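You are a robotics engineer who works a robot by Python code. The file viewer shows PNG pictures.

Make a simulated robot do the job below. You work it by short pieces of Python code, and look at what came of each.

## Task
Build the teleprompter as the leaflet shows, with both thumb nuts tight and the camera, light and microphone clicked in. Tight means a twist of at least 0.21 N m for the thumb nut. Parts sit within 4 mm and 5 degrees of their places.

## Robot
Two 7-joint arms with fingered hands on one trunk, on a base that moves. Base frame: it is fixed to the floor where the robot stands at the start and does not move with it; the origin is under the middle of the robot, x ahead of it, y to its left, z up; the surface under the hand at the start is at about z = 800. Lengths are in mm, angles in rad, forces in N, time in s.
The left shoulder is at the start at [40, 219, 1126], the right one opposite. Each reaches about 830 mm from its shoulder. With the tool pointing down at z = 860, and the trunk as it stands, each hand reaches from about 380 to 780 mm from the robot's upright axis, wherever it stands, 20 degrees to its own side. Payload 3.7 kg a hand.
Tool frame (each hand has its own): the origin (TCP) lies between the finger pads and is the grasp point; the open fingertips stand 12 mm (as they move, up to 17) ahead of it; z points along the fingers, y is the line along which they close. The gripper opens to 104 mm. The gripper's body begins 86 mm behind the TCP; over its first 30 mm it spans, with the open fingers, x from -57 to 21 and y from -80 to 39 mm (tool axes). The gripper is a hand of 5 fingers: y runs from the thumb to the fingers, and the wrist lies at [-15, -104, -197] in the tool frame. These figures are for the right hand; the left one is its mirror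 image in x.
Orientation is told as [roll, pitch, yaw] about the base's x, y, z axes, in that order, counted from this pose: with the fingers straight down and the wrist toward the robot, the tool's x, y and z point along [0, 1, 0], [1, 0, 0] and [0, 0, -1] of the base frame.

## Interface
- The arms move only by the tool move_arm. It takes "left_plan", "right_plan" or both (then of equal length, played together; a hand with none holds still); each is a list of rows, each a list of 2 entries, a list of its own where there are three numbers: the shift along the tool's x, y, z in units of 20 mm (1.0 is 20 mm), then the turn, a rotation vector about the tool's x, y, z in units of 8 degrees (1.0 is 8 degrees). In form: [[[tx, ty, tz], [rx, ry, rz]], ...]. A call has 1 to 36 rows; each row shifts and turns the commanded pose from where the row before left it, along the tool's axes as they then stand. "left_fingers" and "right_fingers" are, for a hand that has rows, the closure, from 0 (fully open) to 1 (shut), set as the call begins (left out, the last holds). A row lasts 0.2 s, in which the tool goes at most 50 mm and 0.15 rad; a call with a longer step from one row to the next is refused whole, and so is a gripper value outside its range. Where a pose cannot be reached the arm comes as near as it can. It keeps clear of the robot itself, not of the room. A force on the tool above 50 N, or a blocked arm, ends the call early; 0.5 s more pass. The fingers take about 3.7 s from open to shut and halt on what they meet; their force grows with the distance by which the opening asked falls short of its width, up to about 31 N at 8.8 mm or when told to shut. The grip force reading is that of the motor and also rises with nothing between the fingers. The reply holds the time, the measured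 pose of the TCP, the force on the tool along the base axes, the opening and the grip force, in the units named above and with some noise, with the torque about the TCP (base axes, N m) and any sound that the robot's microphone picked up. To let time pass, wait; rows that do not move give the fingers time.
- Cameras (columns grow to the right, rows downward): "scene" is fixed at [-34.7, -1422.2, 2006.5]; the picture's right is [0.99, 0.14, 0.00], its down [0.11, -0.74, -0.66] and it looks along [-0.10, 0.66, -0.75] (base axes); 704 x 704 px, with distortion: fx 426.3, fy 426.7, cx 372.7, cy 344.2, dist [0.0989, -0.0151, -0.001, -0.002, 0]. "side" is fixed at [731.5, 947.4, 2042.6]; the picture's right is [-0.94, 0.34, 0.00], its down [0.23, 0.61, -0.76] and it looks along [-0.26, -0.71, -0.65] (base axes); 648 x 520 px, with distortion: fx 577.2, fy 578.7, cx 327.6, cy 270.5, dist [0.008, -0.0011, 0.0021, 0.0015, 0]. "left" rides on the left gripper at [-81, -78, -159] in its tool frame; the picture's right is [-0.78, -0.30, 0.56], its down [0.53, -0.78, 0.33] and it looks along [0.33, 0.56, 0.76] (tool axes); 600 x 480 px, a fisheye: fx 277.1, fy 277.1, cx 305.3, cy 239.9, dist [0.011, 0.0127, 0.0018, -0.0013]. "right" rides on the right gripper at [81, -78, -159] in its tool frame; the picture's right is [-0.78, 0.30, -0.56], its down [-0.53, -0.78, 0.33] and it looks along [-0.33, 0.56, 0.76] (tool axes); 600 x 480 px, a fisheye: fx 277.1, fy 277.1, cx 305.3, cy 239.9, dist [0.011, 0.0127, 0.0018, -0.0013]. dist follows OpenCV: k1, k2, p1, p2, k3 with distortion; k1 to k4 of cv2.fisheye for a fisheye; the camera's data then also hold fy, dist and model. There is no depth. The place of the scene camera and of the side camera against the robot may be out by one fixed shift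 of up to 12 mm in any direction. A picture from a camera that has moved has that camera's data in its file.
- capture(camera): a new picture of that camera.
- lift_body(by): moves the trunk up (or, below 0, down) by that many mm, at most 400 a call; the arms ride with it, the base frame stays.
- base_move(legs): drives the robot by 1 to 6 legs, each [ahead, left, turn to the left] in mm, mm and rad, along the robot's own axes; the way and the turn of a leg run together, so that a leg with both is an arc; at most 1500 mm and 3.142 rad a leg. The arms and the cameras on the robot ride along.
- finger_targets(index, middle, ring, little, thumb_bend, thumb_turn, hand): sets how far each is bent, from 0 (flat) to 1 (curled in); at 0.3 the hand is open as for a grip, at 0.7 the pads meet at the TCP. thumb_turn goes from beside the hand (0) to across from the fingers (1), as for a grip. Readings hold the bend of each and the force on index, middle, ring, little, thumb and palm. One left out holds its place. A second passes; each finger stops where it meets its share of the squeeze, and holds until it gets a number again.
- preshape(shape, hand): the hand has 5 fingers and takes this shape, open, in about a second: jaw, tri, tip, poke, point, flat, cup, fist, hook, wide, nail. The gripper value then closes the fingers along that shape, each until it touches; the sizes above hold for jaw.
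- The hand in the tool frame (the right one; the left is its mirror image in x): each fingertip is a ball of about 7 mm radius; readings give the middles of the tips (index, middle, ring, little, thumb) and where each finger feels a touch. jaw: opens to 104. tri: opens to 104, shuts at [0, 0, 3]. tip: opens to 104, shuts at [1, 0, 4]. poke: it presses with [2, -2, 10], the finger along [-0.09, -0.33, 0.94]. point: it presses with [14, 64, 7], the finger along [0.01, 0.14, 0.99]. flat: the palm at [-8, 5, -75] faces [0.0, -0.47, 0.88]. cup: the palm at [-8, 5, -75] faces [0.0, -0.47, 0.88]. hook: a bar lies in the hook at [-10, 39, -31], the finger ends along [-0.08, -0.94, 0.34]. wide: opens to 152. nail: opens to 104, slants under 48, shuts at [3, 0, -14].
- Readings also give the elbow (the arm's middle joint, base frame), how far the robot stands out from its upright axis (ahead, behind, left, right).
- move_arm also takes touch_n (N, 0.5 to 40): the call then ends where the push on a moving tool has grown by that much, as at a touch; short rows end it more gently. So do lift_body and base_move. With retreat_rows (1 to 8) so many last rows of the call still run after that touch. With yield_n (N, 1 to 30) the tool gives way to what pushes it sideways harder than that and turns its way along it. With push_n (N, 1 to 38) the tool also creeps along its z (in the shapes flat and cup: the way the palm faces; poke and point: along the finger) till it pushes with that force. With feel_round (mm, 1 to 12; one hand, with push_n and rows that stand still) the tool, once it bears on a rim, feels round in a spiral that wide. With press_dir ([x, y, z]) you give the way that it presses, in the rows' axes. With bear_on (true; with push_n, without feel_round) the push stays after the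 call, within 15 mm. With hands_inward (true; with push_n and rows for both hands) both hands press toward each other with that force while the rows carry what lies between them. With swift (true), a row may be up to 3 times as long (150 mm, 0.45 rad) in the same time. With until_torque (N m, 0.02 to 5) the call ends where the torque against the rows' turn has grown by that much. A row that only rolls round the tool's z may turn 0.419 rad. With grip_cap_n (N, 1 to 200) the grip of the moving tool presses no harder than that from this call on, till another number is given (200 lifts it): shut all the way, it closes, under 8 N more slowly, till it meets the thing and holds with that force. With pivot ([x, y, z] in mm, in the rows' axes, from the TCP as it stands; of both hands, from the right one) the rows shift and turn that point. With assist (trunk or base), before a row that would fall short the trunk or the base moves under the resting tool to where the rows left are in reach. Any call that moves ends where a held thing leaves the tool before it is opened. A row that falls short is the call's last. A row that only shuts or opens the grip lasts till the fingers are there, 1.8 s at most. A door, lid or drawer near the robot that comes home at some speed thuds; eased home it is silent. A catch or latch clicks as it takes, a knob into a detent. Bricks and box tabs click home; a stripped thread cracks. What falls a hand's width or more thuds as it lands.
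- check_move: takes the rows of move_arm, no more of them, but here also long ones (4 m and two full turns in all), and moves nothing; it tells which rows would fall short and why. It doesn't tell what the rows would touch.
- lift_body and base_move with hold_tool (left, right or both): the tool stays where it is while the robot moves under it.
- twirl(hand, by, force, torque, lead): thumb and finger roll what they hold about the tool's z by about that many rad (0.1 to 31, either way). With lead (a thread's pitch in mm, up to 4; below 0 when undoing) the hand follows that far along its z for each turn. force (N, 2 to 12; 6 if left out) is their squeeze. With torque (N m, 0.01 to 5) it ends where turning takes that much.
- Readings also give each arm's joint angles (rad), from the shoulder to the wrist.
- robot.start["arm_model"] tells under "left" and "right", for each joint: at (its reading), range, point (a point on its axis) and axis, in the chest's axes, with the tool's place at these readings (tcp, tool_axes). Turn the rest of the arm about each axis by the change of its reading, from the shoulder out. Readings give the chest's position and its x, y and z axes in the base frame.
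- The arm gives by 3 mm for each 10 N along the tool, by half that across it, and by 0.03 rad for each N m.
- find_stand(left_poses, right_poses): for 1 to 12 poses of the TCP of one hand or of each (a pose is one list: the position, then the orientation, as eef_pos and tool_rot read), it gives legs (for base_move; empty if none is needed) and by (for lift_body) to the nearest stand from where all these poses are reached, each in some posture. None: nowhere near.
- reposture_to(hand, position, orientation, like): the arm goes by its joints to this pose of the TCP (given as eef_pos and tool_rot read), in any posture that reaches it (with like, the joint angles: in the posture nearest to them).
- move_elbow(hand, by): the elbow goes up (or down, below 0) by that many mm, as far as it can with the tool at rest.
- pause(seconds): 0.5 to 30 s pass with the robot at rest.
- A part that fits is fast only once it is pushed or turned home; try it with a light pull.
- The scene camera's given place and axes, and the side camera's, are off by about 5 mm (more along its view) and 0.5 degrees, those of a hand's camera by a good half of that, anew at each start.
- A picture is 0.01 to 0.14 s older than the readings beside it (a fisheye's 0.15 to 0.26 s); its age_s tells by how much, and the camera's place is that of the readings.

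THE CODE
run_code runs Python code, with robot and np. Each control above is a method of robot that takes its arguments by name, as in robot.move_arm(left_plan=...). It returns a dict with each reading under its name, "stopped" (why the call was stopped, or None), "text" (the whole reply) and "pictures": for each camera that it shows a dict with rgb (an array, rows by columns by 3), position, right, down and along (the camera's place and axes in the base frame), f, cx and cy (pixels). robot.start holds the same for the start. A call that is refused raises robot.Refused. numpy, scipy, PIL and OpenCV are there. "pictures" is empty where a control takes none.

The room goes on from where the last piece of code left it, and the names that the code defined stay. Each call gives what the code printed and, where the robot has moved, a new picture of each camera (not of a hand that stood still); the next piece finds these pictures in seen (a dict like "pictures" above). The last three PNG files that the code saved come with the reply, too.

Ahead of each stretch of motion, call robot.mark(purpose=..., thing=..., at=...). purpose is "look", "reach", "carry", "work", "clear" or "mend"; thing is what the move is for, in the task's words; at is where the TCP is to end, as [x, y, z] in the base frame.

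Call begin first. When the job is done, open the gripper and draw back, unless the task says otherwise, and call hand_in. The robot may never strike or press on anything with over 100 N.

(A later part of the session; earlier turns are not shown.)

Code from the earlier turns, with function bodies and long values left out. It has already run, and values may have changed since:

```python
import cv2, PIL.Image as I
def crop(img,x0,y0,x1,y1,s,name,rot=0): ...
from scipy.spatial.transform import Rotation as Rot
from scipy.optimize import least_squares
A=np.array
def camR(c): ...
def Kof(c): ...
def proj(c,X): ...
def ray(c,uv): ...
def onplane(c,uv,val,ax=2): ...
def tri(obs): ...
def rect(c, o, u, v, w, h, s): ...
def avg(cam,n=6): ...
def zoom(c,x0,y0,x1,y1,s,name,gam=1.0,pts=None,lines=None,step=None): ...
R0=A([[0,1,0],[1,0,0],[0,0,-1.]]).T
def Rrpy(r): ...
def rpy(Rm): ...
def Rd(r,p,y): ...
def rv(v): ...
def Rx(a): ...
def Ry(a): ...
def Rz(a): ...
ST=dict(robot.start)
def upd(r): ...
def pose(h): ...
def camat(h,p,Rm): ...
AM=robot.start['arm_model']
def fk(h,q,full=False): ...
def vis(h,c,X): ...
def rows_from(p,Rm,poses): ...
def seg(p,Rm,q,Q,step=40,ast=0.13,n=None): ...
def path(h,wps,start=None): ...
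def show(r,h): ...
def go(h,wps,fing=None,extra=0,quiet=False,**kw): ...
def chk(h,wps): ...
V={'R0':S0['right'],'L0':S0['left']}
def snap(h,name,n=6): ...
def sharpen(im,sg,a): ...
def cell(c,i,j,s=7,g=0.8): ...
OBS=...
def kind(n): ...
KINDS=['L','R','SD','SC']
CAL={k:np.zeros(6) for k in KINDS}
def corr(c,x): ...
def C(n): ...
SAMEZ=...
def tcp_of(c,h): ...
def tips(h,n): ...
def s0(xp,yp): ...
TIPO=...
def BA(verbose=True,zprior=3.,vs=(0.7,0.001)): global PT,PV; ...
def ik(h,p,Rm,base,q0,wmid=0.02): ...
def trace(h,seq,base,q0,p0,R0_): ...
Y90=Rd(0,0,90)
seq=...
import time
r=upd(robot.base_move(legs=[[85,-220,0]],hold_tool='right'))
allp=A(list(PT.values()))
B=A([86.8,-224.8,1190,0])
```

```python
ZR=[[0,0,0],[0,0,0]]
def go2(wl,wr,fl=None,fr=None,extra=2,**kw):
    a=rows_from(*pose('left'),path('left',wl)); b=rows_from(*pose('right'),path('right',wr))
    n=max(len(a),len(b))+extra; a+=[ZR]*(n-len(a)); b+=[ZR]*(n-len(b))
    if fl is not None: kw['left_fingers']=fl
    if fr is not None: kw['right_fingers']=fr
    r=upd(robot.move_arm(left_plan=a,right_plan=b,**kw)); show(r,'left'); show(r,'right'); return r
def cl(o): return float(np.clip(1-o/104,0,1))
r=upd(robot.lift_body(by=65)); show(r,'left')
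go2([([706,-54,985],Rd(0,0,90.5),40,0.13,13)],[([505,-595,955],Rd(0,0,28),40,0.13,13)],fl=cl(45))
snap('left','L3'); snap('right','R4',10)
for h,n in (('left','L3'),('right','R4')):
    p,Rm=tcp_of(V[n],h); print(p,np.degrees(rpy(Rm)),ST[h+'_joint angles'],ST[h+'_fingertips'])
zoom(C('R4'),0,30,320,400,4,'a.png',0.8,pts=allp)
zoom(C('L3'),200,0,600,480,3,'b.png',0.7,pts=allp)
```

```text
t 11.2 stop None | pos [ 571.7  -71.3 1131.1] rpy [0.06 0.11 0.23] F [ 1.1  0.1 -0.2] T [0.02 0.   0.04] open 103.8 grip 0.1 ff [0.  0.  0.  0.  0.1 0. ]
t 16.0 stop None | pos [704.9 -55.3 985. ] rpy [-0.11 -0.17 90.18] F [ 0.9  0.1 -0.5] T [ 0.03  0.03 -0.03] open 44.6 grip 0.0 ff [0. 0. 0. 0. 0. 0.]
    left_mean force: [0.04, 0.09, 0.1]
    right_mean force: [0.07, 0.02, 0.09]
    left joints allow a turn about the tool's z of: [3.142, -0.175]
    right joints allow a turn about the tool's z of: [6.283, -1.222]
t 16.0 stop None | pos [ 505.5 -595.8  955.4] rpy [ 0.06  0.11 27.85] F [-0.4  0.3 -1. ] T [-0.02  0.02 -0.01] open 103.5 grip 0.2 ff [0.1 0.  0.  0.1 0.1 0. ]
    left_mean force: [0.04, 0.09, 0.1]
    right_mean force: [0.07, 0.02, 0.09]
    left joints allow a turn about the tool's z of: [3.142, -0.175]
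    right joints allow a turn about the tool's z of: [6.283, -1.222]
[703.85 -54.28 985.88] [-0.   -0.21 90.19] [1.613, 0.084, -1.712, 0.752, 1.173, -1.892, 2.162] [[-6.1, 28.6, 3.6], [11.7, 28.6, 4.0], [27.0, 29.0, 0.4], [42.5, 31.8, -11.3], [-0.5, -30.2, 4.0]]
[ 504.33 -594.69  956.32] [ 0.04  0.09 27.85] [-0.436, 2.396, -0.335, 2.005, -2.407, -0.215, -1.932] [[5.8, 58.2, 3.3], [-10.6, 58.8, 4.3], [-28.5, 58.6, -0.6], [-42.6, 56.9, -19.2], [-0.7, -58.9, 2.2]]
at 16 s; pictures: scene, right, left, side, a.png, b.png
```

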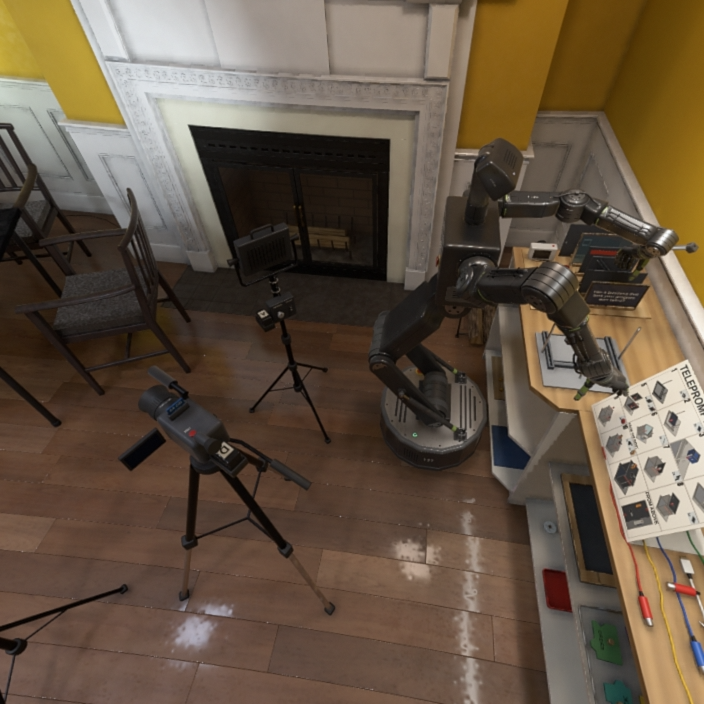

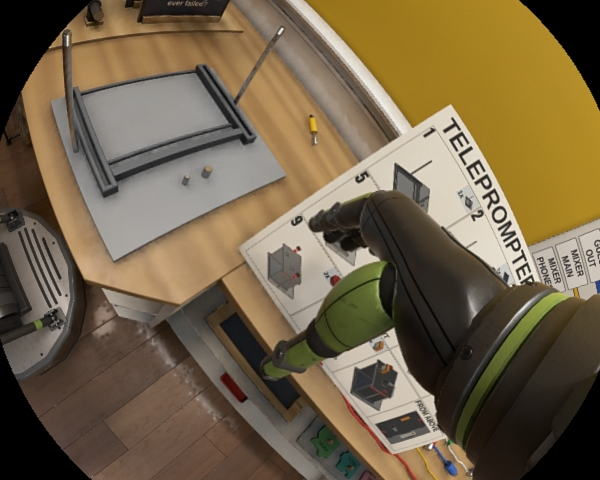

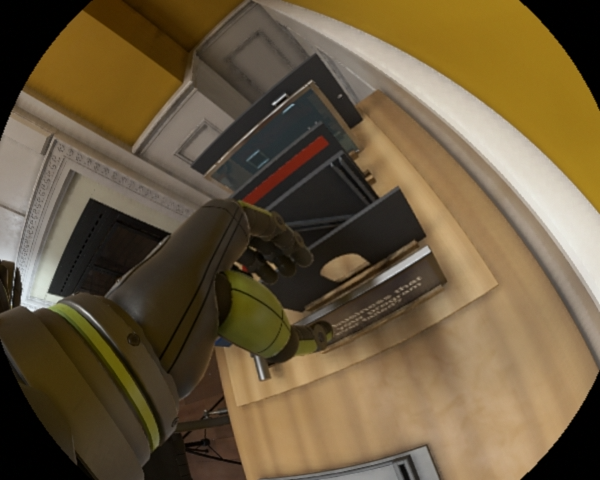

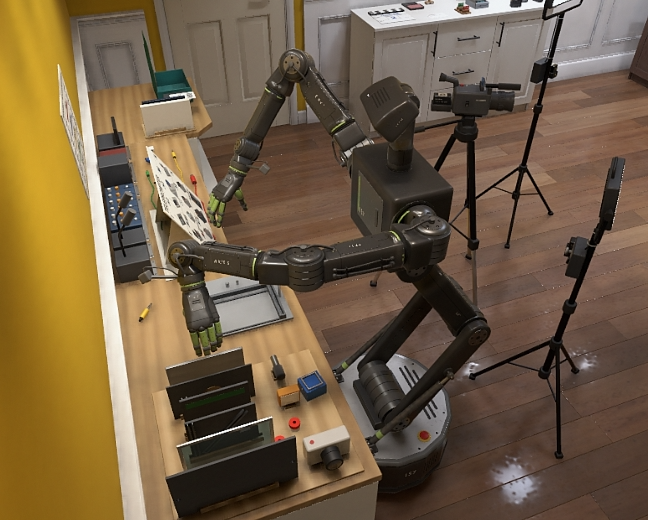

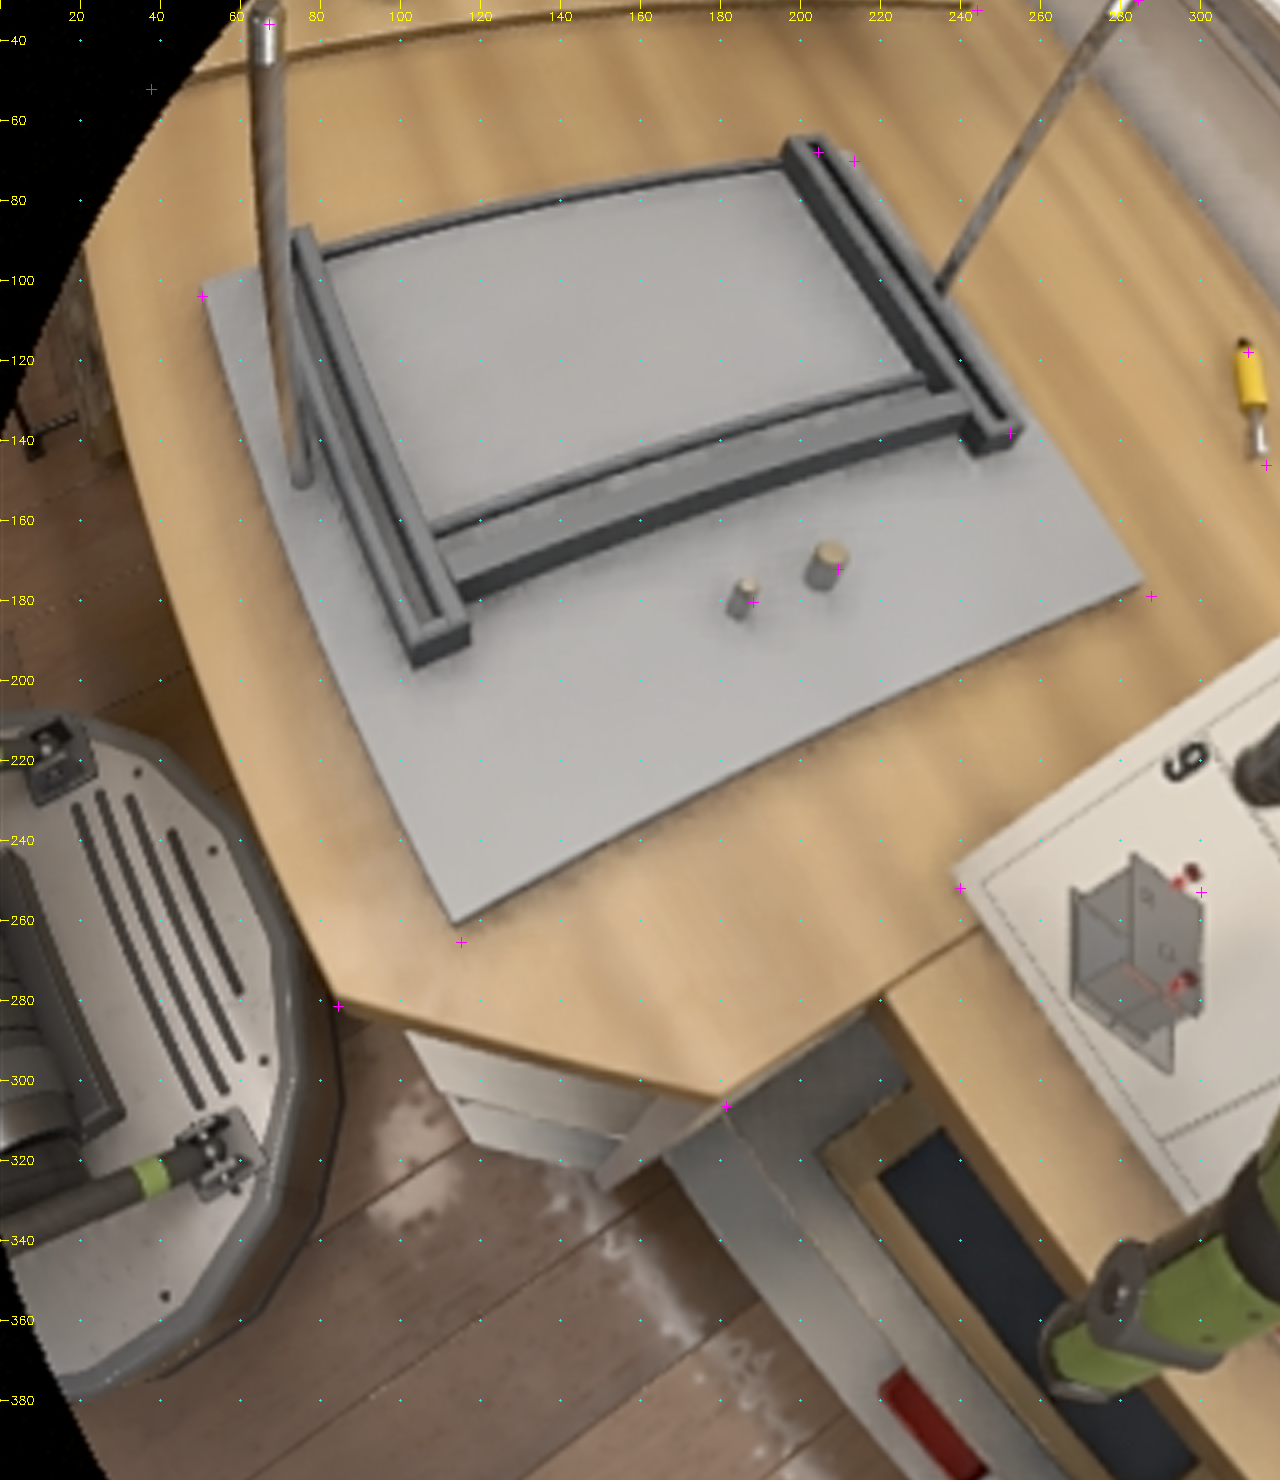

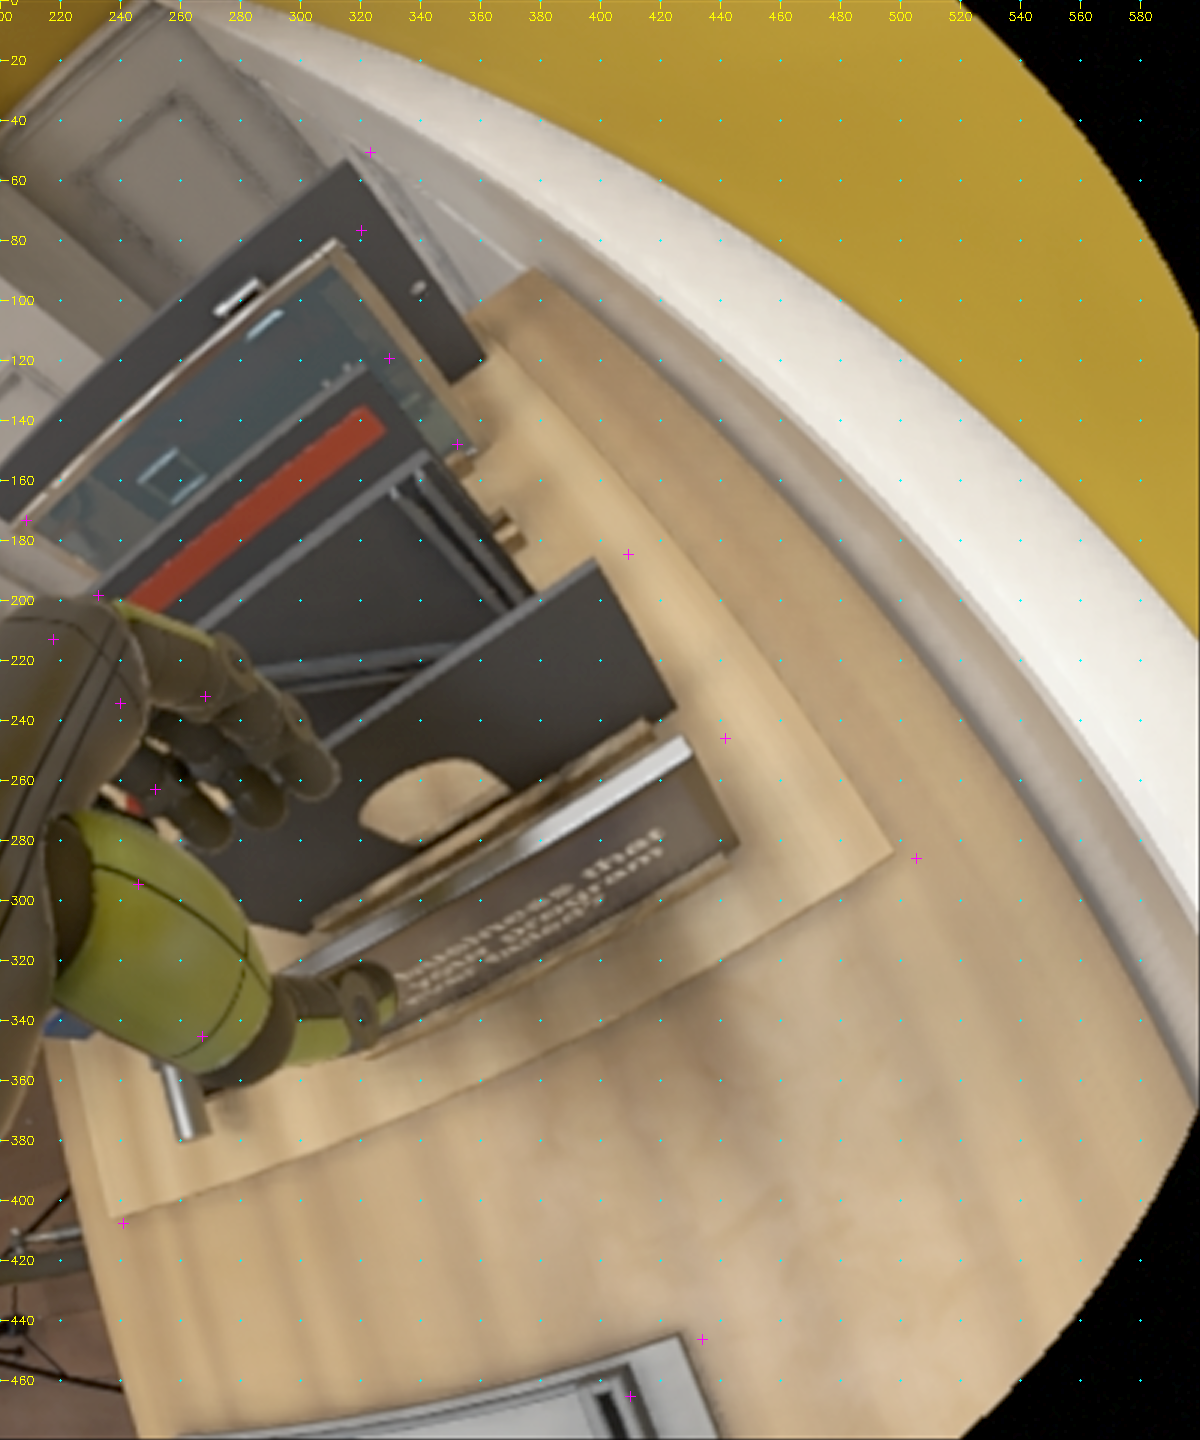

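```python
def addobs(v,**k):
    for n,u in k.items(): OBS.setdefault(n,{})[v]=u
addobs('L2',pFL=(445.3,207),pNL=(541.3,362.6),pFR=(551,129.6),rodF=(494.6,108),sFf=(459,212.7),sFb=(535.7,157.2),pegB=(588,190.3),plugB=(457.5,109),trayNR=(457.3,409.8),trayFR=(345.5,190),tabN=(349.5,296.3),tabF=(302,187.7),backN=(308,325),nut1=(276.7,373.8),nut2=(300,393.7),button=(239.3,416.2))
addobs('R3',lfTL=(41,92),lfBL=(27.5,358),ic1=(99,287.3),ic2=(54.2,301.7),ic3=(61.4,142.3),ic4=(255.3,296.3),lfBR=(287.7,321.5))
addobs('R4',pNL=(50.2,101.5),pNR=(113.7,260.5),pFR=(286,175.3),pegB=(207.7,168.7),pegS=(187,176.5),sFf=(203.5,66),sFb=(250.7,134.7),tblA=(83.5,278.3),tblB=(180.5,304.7),lfBL=(237.7,248),ic2=(298,248.2),plugT=(314.5,144.7),plugB=(310.7,115.5),rodN=(66.5,32),rodF=(282,28.3))
addobs('L3',tabF=(428.7,248),backF=(398.7,187.2),greenF=(342,150.5),redF=(321,121.8),glassF=(312,80.3),lidF=(316.3,53.3),trayFR=(498,283),trayNR=(237,406),pFL=(426.7,445),sFf=(401.5,463),glassN=(202.5,174.5))
STALE={'R1','R2'}; OLD={'R0','R1','R2','L0','L1'}
def BA(verbose=True,zprior=5.,vs=(0.5,0.001),odo=(10,0.01)):
    global PT,PV,ODO
    names=list(OBS); X0=A([PT[n] if n in PT else tri([(C(v),A(uv)) for v,uv in OBS[n].items()])[0] for n in names])
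    views=sorted({v for n in names for v in OBS[n]}); hv=[v for v in views if kind(v) in 'LR']
    idx={v:[i for i,n in enumerate(names) if v in OBS[n]] for v in views}
    uv={v:A([OBS[names[i]][v] for i in idx[v]]) for v in views}; o=27+6*len(hv)
    w=A([[10 if v in STALE else 1] for v in hv])
    def f(x):
        cal=x[:24].reshape(4,6); od=x[24:27]; pv=x[27:o].reshape(-1,6); X=x[o:].reshape(-1,3); r=[]
        for v in views: r.append(((proj(odoc(corr(V[v],cal[KINDS.index(kind(v))]+(pv[hv.index(v)] if v in hv else 0)),od if v in OLD else None),X[idx[v]])-uv[v])/0.35).ravel())
        for v,(Xt,u) in TIPO.items(): r.append(((proj(corr(V[v],cal[KINDS.index(kind(v))]),Xt)-u)/2.0).ravel())
        r.append((cal[:2,:3]/2.5).ravel()); r.append((cal[:2,3:]/0.005).ravel()); r.append((cal[2:,:3]/9).ravel()); r.append((cal[2:,3:]/0.009).ravel())
        r.append((pv[:,:3]/vs[0]/w).ravel()); r.append((pv[:,3:]/vs[1]/w).ravel()); r.append(od/[odo[0],odo[0],odo[1]])
        for g in SAMEZ:
            z=X[[names.index(n) for n in g],2]; r.append((z-z.mean())/0.3)
        r.append([(X[names.index('tblA'),2]-800)/zprior])
        return np.concatenate(r)
    s=least_squares(f,np.r_[np.concatenate([CAL[k] for k in KINDS]),np.zeros(3+6*len(hv)),X0.ravel()],loss='soft_l1',f_scale=2,x_scale='jac')
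    sd=np.sqrt(np.diag(np.linalg.inv(s.jac.T@s.jac))); ODO=s.x[24:27]; print('cost',s.cost,'odo',ODO[:2],np.degrees(ODO[2]))
    for i,k in enumerate(KINDS): CAL[k]=s.x[6*i:6*i+6]; print(k,CAL[k][:3],np.degrees(CAL[k][3:]),'sd',sd[6*i:6*i+3],np.degrees(sd[6*i+3:6*i+6]))
    PV=dict(zip(hv,s.x[27:o].reshape(-1,6)))
    for v in hv: print(v,camR(V[v])@PV[v][:3],np.degrees(camR(V[v])@PV[v][3:]))
    PT=dict(zip(names,s.x[o:].reshape(-1,3)))
    for i,n in enumerate(names):
        if verbose is True or (verbose and n in verbose): print(n,PT[n],{v:round(float(np.linalg.norm(proj(C(v),PT[n])[0]-u)),1) for v,u in OBS[n].items()})
def odoc(c,od):
    if od is None: return c
    Q=rv([0,0,od[2]]); d=dict(c); d['position']=Q@c['position']+[od[0],od[1],0]
    for k in ('right','down','along'): d[k]=Q@c[k]
    return d
ODO=np.zeros(3)
def C(n): return odoc(corr(V[n],CAL[kind(n)]+PV.get(n,0)),ODO if n in OLD else None)
BA(False,odo=(0.01,0.00001))
BA()
```

```text
cost 135.24100777260705 odo [-0. -0.] 1.3421300066557086e-06
L [ 1.86 -2.06 -7.23] [0.04 0.11 0.08] sd [0.73 0.6  0.85] [0.08 0.09 0.07]
R [-1.14  1.52 -5.36] [ 0.08  0.12 -0.12] sd [0.65 0.73 0.9 ] [0.08 0.09 0.08]
SD [-2.68  0.8  -4.16] [-0.01 -0.07 -0.11] sd [2.68 3.11 2.57] [0.1  0.09 0.11]
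SC [ 8.95 -6.64 -3.58] [-0.32 -0.33  0.39] sd [3.46 3.62 3.34] [0.11 0.12 0.1 ]
L0 [-0.27 -0.07  0.1 ] [ 0.01 -0.01 -0.01]
L1 [ 0.25 -0.    0.16] [-0.01 -0.03  0.02]
L2 [-0.04  0.35 -0.45] [ 0.05  0.02 -0.02]
L3 [ 0.35 -0.43  0.22] [-0.04 -0.06  0.01]
R0 [-0.14 -0.06 -0.08] [-0.03  0.02  0.02]
R1 [ 1.17 -1.9   0.07] [-0.1   0.16  0.01]
R2 [-2.4   5.05  0.73] [0.09 0.2  0.44]
R3 [0.26 0.17 0.04] [ 0.04 -0.02 -0.01]
R4 [-0.4  -0.02 -0.01] [ 0.02 -0.01  0.02]
cost 134.8519167395549 odo [-0.51 -0.66] 0.04778369915561125
L [ 1.86 -2.09 -7.17] [0.02 0.1  0.06] sd [0.73 0.62 0.88] [0.09 0.1  0.08]
R [-1.16  1.54 -5.25] [ 0.1   0.11 -0.13] sd [0.67 0.74 0.94] [0.09 0.09 0.08]
SD [-1.91  0.68 -4.51] [-0.   -0.09 -0.14] sd [2.98 3.19 2.95] [0.1  0.1  0.11]
SC [ 9.26 -6.35 -3.98] [-0.33 -0.35  0.36] sd [3.5  3.65 3.62] [0.11 0.12 0.11]
L0 [-0.18 -0.04  0.12] [ 0.02 -0.01 -0.02]
L1 [0.27 0.01 0.16] [-0.01 -0.03  0.02]
L2 [-0.19  0.29 -0.47] [ 0.04  0.03 -0.  ]
L3 [ 0.3  -0.4   0.23] [-0.04 -0.06  0.02]
R0 [-0.08 -0.01 -0.07] [-0.02  0.02  0.01]
R1 [ 1.29 -1.68  0.06] [-0.09  0.16 -0.02]
R2 [-2.36  5.38  0.76] [0.1 0.2 0.4]
R3 [0.26 0.19 0.03] [ 0.04 -0.02 -0.  ]
R4 [-0.41 -0.1  -0.02] [ 0.01 -0.01  0.02]
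pFL [ 692.56 -225.34  809.25] {'L1': 0.4, 'R0': 0.3, 'R1': 0.5, 'SD0': 0.8, 'SC0': 0.4, 'L2': 0.3, 'L3': 0.4}
pNL [ 413.73 -227.57  809.1 ] {'R0': 0.6, 'R1': 0.6, 'SD0': 0.4, 'SC0': 0.4, 'L2': 0.4, 'R4': 0.0}
pNR [ 416.14 -476.06  809.21] {'R0': 0.2, 'R1': 0.3, 'SD0': 0.2, 'SC0': 0.3, 'R4': 0.3}
pFR [ 694.56 -473.77  809.48] {'R1': 0.2, 'SD0': 0.7, 'L2': 0.1, 'R4': 0.3}
rodN [ 426.92 -326.63  973.69] {'R0': 0.8, 'R1': 0.2, 'SD0': 0.4, 'SC0': 0.3, 'R4': 0.3}
rodF [ 680.03 -324.4   972.96] {'R1': 0.4, 'SD0': 0.8, 'SC0': 0.2, 'L2': 0.2, 'R4': 0.8}
sFf [ 662.57 -234.24  825.98] {'L1': 0.3, 'R0': 0.5, 'R1': 0.6, 'L2': 0.4, 'R4': 0.4, 'L3': 0.7}
sFb [ 663.89 -396.82  826.26] {'L1': 0.2, 'R0': 0.2, 'R1': 0.0, 'L2': 0.7, 'R4': 0.3}
pegB [ 569.82 -427.28  825.92] {'R1': 0.1, 'SC0': 0.1, 'SD0': 0.3, 'L2': 0.3, 'R4': 0.2}
pegS [ 537.85 -427.55  826.  ] {'R1': 0.2, 'SC0': 0.5, 'SD0': 0.2, 'R4': 0.2}
plugT [ 806.8  -436.82  806.54] {'L1': 0.1, 'R1': 0.6, 'SD0': 0.3, 'R4': 0.5}
plugB [ 848.97 -373.36  808.22] {'L1': 0.1, 'R1': 0.4, 'SD0': 0.1, 'L2': 0.2, 'R4': 0.2}
trayNR [410.72 -95.05 806.02] {'L1': 0.0, 'R0': 0.4, 'SC0': 0.4, 'L2': 0.1, 'L3': 0.4}
trayFR [847.54 -91.72 805.81] {'R0': 1.3, 'R1': 0.1, 'SC0': 0.3, 'L2': 1.3, 'L3': 0.6}
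tblA [ 377.36 -474.21  799.47] {'R0': 0.2, 'R1': 0.0, 'SD0': 1.0, 'R4': 0.1}
tblB [ 458.22 -553.96  799.31] {'R0': 0.3, 'R1': 0.6, 'SD0': 0.5, 'R4': 0.4}
lfTL [ 710.22 -532.19 1064.71] {'R1': 0.2, 'R2': 0.0, 'SD0': 1.2, 'SC0': 0.2, 'R3': 0.1}
lfBL [ 557.02 -533.8   806.11] {'R1': 0.3, 'R2': 0.3, 'SD0': 0.9, 'SC0': 0.0, 'R3': 0.8, 'R4': 0.1}
tabN [602.65 -54.23 931.17] {'L0': 0.4, 'R0': 0.4, 'SD0': 0.6, 'SC0': 0.4, 'L2': 0.3}
tabF [794.87 -53.03 931.18] {'L0': 0.3, 'R0': 0.2, 'SD0': 0.5, 'SC0': 0.5, 'L2': 0.4, 'L3': 0.2}
backN [593.66   9.91 935.1 ] {'L0': 0.0, 'R0': 0.2, 'SD0': 0.2, 'SC0': 0.3, 'L2': 0.2}
backF [802.16  11.04 934.96] {'L0': 0.1, 'R0': 0.5, 'SD0': 0.1, 'SC0': 0.2, 'L3': 0.3}
greenN [617.19  74.32 952.5 ] {'L0': 0.3, 'R0': 0.3, 'SD0': 0.4, 'SC0': 0.3}
greenF [777.49  75.61 952.44] {'L0': 0.5, 'R0': 0.8, 'SD0': 0.8, 'SC0': 0.2, 'L3': 0.0}
redN [616.15 137.61 952.35] {'L0': 0.6, 'R0': 0.2, 'SD0': 0.4, 'SC0': 0.3}
redF [776.45 137.71 952.56] {'L0': 0.3, 'R0': 0.5, 'SD0': 0.3, 'SC0': 0.3, 'L3': 0.1}
glassN [592.93 201.32 970.89] {'L0': 0.7, 'R0': 0.5, 'SD0': 0.7, 'SC0': 0.4, 'L3': 0.8}
glassF [800.93 201.79 970.58] {'L0': 0.1, 'R0': 0.3, 'SD0': 0.4, 'L3': 0.6}
lidN [558.55 264.14 968.5 ] {'SD0': 0.1, 'SC0': 0.2}
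lidF [833.3  266.59 968.44] {'L0': 0.3, 'R0': 0.1, 'SD0': 0.2, 'SC0': 1.0, 'L3': 0.2}
nut1 [573.93 169.98 822.74] {'L0': 0.1, 'R0': 0.1, 'SC0': 0.6, 'L2': 0.2}
nut2 [524.67 132.44 823.91] {'L0': 0.0, 'R0': 0.1, 'SD0': 0.0, 'L2': 0.1}
button [512.75 234.37 879.3 ] {'L0': 0.1, 'R0': 0.2, 'SD0': 0.1, 'SC0': 0.1, 'L2': 0.1}
ic1 [ 600.85 -631.81  878.42] {'R2': 0.1, 'R1': 0.1, 'SC0': 0.3, 'R3': 0.3}
ic2 [ 592.21 -575.07  864.31] {'R2': 0.0, 'R1': 0.0, 'SC0': 0.1, 'R3': 0.3, 'R4': 0.3}
ic3 [ 681.32 -571.85 1018.68] {'R2': 0.1, 'R1': 0.1, 'R3': 0.1}
ic4 [ 589.39 -873.71  854.15] {'R2': 0.3, 'SC0': 0.0, 'R3': 0.2}
lfBR [ 560.62 -952.97  805.02] {'R2': 0.1, 'SC0': 0.1, 'SD0': 1.7, 'R3': 0.3}
at 16 s; pictures: none, as the robot has not moved
```

```python
KO=A([553.8,-325.6,0]); KY=0.5
def K(x,y,z): return KO+Rz(KY)@A([x,y,z],float)
def Ki(p): return (A(p)-KO)@Rz(KY)
def top(c,x0,x1,y0,y1,z,s,gam=0.8,step=10):
    # kit frame: picture right = +x, up = +y
    im=rect(c,K(x0,y1,z),Rz(KY)[:,0],-Rz(KY)[:,1],x1-x0,y1-y0,s); o=(255*(im/255.)**gam).astype(np.uint8)
    for x in range(int(np.ceil(x0/step)*step),int(x1),step):
        if (x//step)%2==0 or s*step>45: cv2.putText(o,str(x),(int((x-x0)*s)-12,12),0,0.4,(255,255,0),1)
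        for y in range(int(np.ceil(y0/step)*step),int(y1),step): cv2.circle(o,(int((x-x0)*s),int((y1-y)*s)),1,(255,0,255),-1)
    for y in range(int(np.ceil(y0/step)*step),int(y1),step): cv2.putText(o,str(y),(2,int((y1-y)*s)+4),0,0.4,(255,255,0),1)
    return o
def sv(o,n): I.fromarray(o).save(n)
sv(top(C('L2'),-145,145,-125,110,809.3,5),'a.png')
sv(top(C('R1'),-145,145,-125,110,826,5),'b.png')
sv(top(C('R4'),-145,145,-125,110,809.3,5),'c.png')
for n in PT: print(n,Ki(PT[n]),end='; ')
```

```text
pFL [139.63  99.05 809.25]; pNL [-139.21   99.25  809.1 ]; pNR [-138.97 -149.26  809.21]; pFR [ 139.47 -149.39  809.48]; rodN [-126.88    0.08  973.69]; rodF [126.23   0.1  972.96]; sFf [109.56  90.41 825.98]; sFb [109.47 -72.18 826.26]; pegB [  15.13 -101.81  825.92]; pegS [ -16.83 -101.81  826.  ]; plugT [ 252.02 -113.42  806.54]; plugB [294.74 -50.33 808.22]; trayNR [-141.07  231.79  806.02]; trayFR [295.77 231.31 805.81]; tblA [-177.73 -147.07  799.47]; tblB [ -97.57 -227.52  799.31]; lfTL [ 154.61 -207.95 1064.71]; lfBL [   1.41 -208.22  806.11]; tabN [ 51.22 270.93 931.17]; tabF [243.44 270.46 931.18]; backN [ 42.79 335.15 935.1 ]; backF [251.29 334.46 934.96]; greenN [ 66.87 399.36 952.5 ]; greenF [227.19 399.24 952.44]; redN [ 66.39 462.65 952.35]; redF [226.69 461.35 952.56]; glassN [ 43.73 526.56 970.89]; glassF [251.72 525.21 970.58]; lidN [  9.9  589.68 968.5 ]; lidF [284.66 589.73 968.44]; nut1 [ 24.45 495.38 822.74]; nut2 [-25.13 458.27 823.91]; button [-36.17 560.3  879.3 ]; ic1 [  44.38 -306.61  878.42]; ic2 [  36.23 -249.8   864.31]; ic3 [ 125.36 -247.36 1018.68]; ic4 [  30.8  -548.4   854.15]; lfBR [   1.35 -627.4   805.02];
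at 16 s; pictures: a.png, b.png, c.png
```

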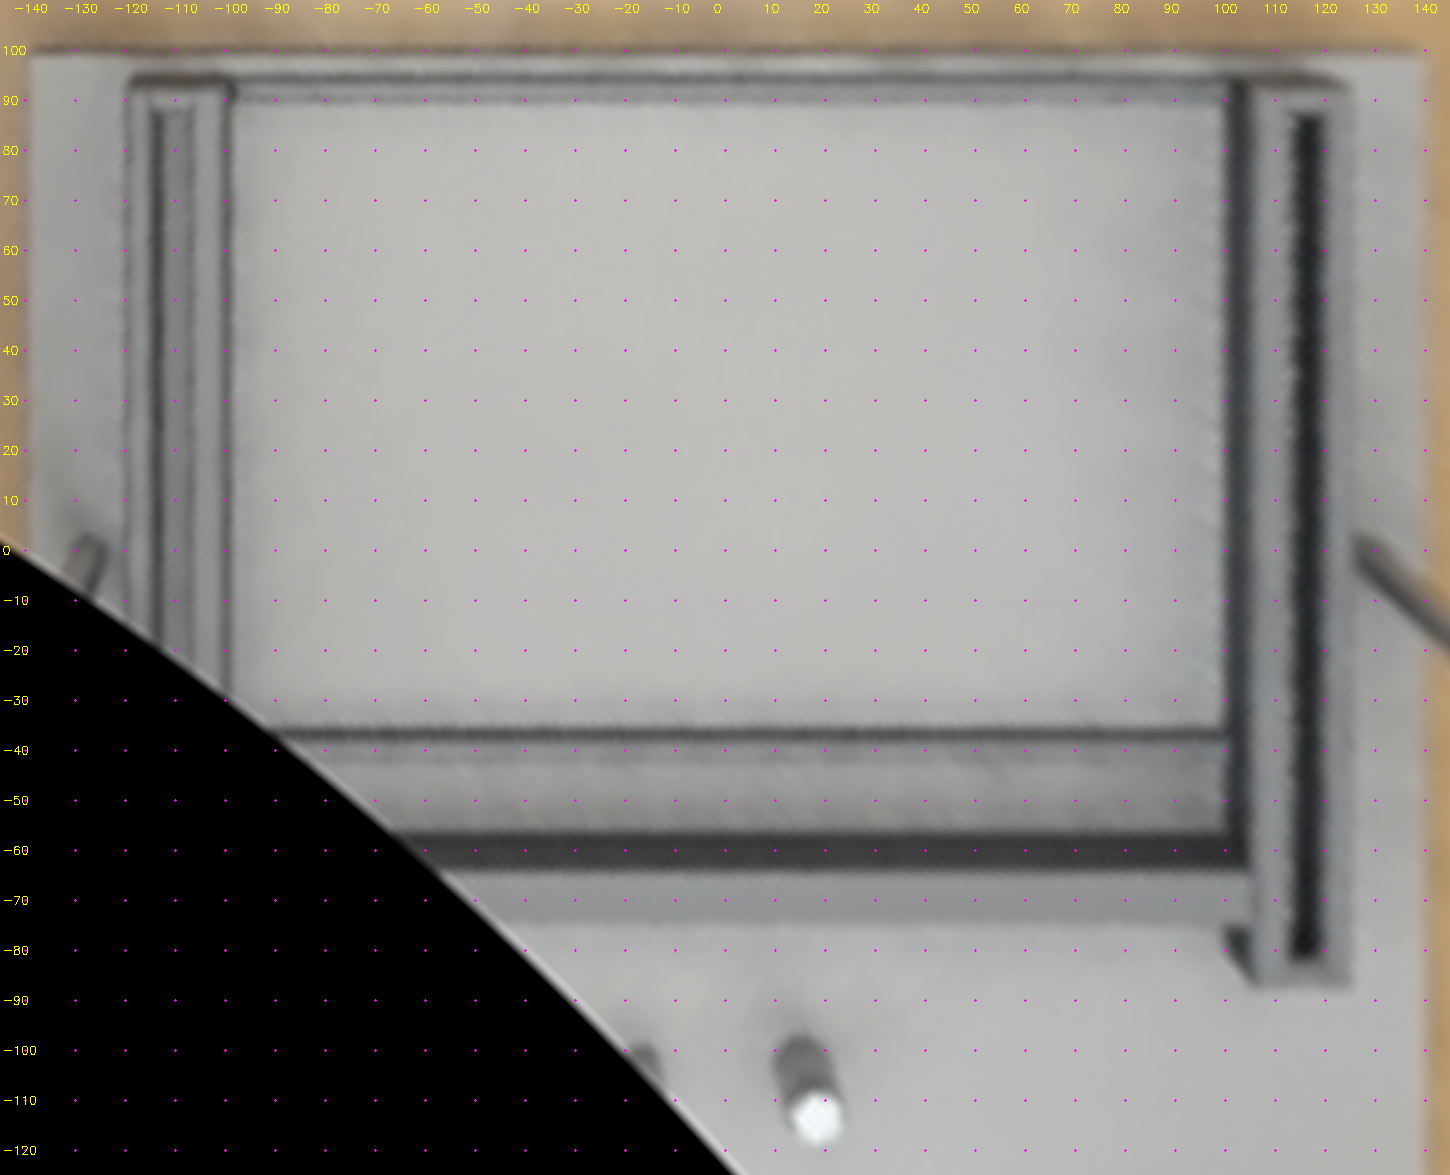

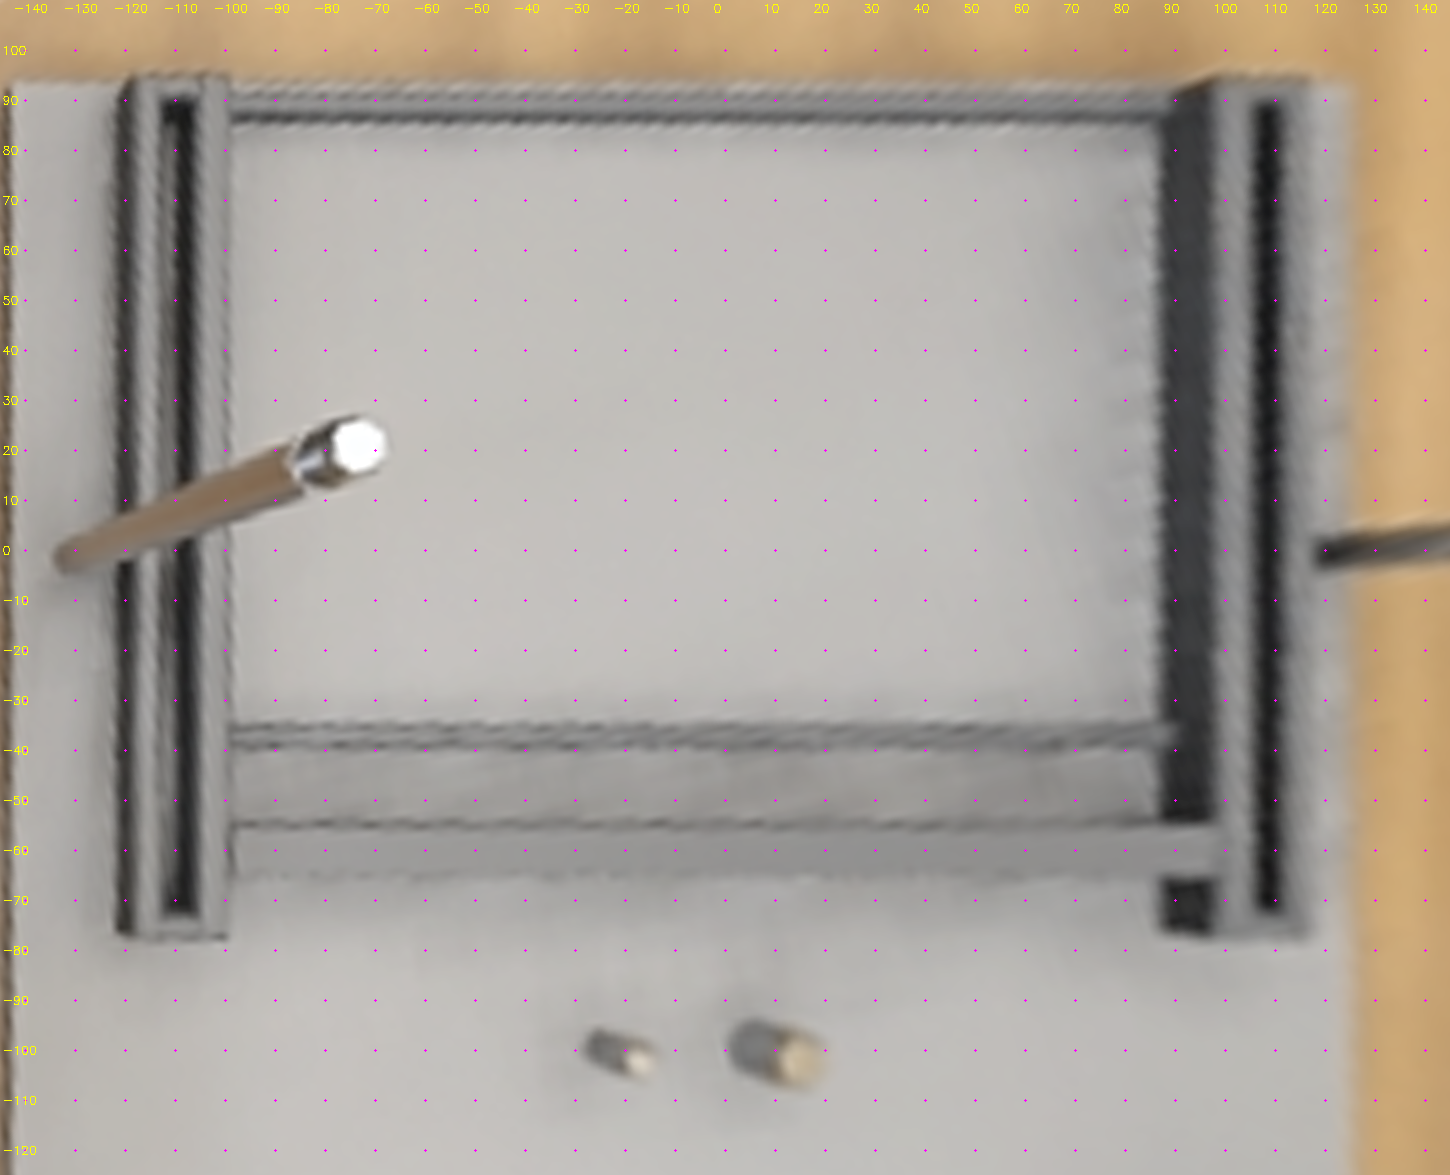

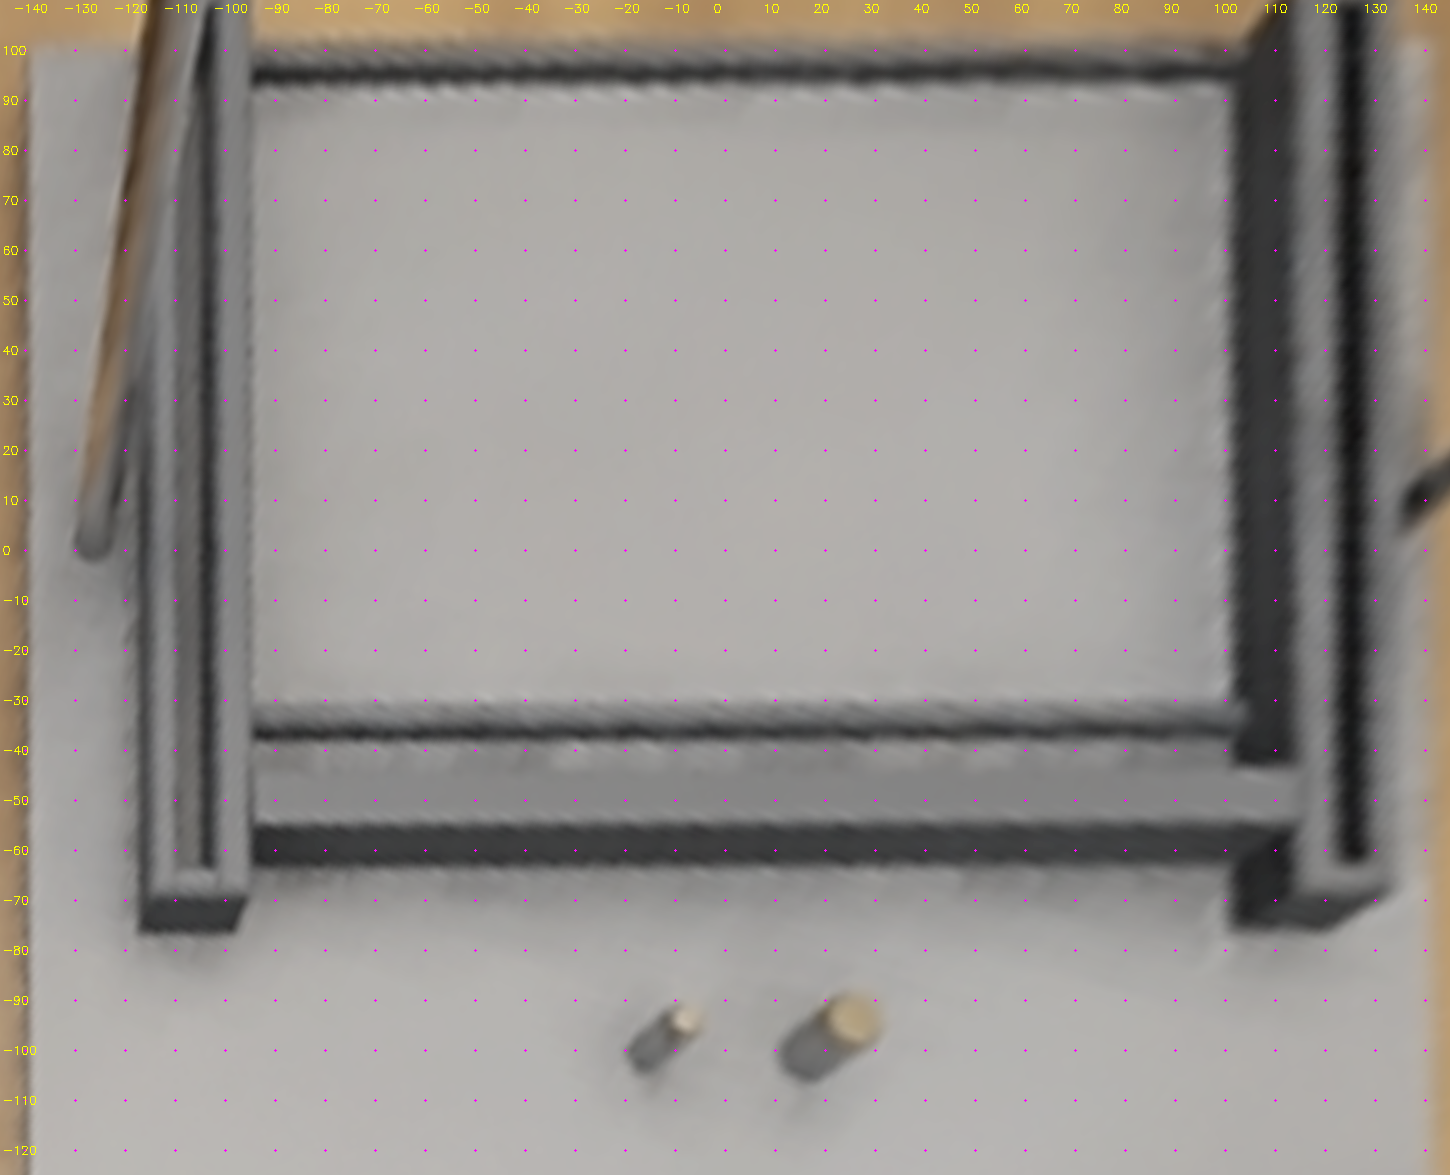

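```python
def pose(h):
    return tcp_of(robot.capture(camera=h)['pictures'][h],h)
def pp(h='left'):
    p,Rm=pose(h); print(h,'cam-pose',p,np.degrees(rpy(Rm)),'kit',Ki(p),'q',A(ST[h+'_joint angles'])); return p,Rm
def show(r,h):
    print('t',r['t'],'stop',r['stopped'],'| pos',A(r[h+'_eef_pos']),'rpy',np.degrees(r[h+'_tool_rot']),'F',A(r.get(h+'_mean force',r[h+'_contact_force'])),'T',A(r[h+'_ft_torque']),'open',r[h+'_opening'],'grip',r[h+'_grip_force'],'ff',A(r[h+'_finger forces']))
    std=('t:','left_','right_','trunk','robot x','stands','chest','left joints','right joints')
    for l in r['text'].split('\n'):
        if not l.startswith(std) or ('touch' in l): print('   ',l)
robot.mark(purpose='reach',thing='tablet',at=[702,-53.6,917])
go('left',[([702,-53.6,917],Rd(0,0,90.4),20)],fing=cl(36),extra=2); pp(); pp('right')
snap('left','L4')
zoom(C('L4'),220,120,560,440,4,'a.png',0.7,pts=A(list(PT.values())))
```

```text
t 17.2 stop None | pos [704.1 -54.1 918.8] rpy [ 0.11  0.29 90.81] F [-0.01 -0.08 -0.56] T [ 0.03 -0.01  0.  ] open 36.0 grip 0.0 ff [0.1 0.1 0.1 0.1 0.  0.1]
left cam-pose [703.59 -54.19 917.85] [ 0.01  0.26 90.82] kit [152.16 270.1  917.85] q [ 1.49  0.07 -1.71  0.7   1.12 -1.8   2.2 ]
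right cam-pose [ 504.3 -594.7  956.2] [ 0.04  0.1  27.86] kit [ -51.84 -268.66  956.2 ] q [-0.44  2.4  -0.34  2.   -2.41 -0.21 -1.93]
at 17 s; pictures: scene, left, side, a.png
```

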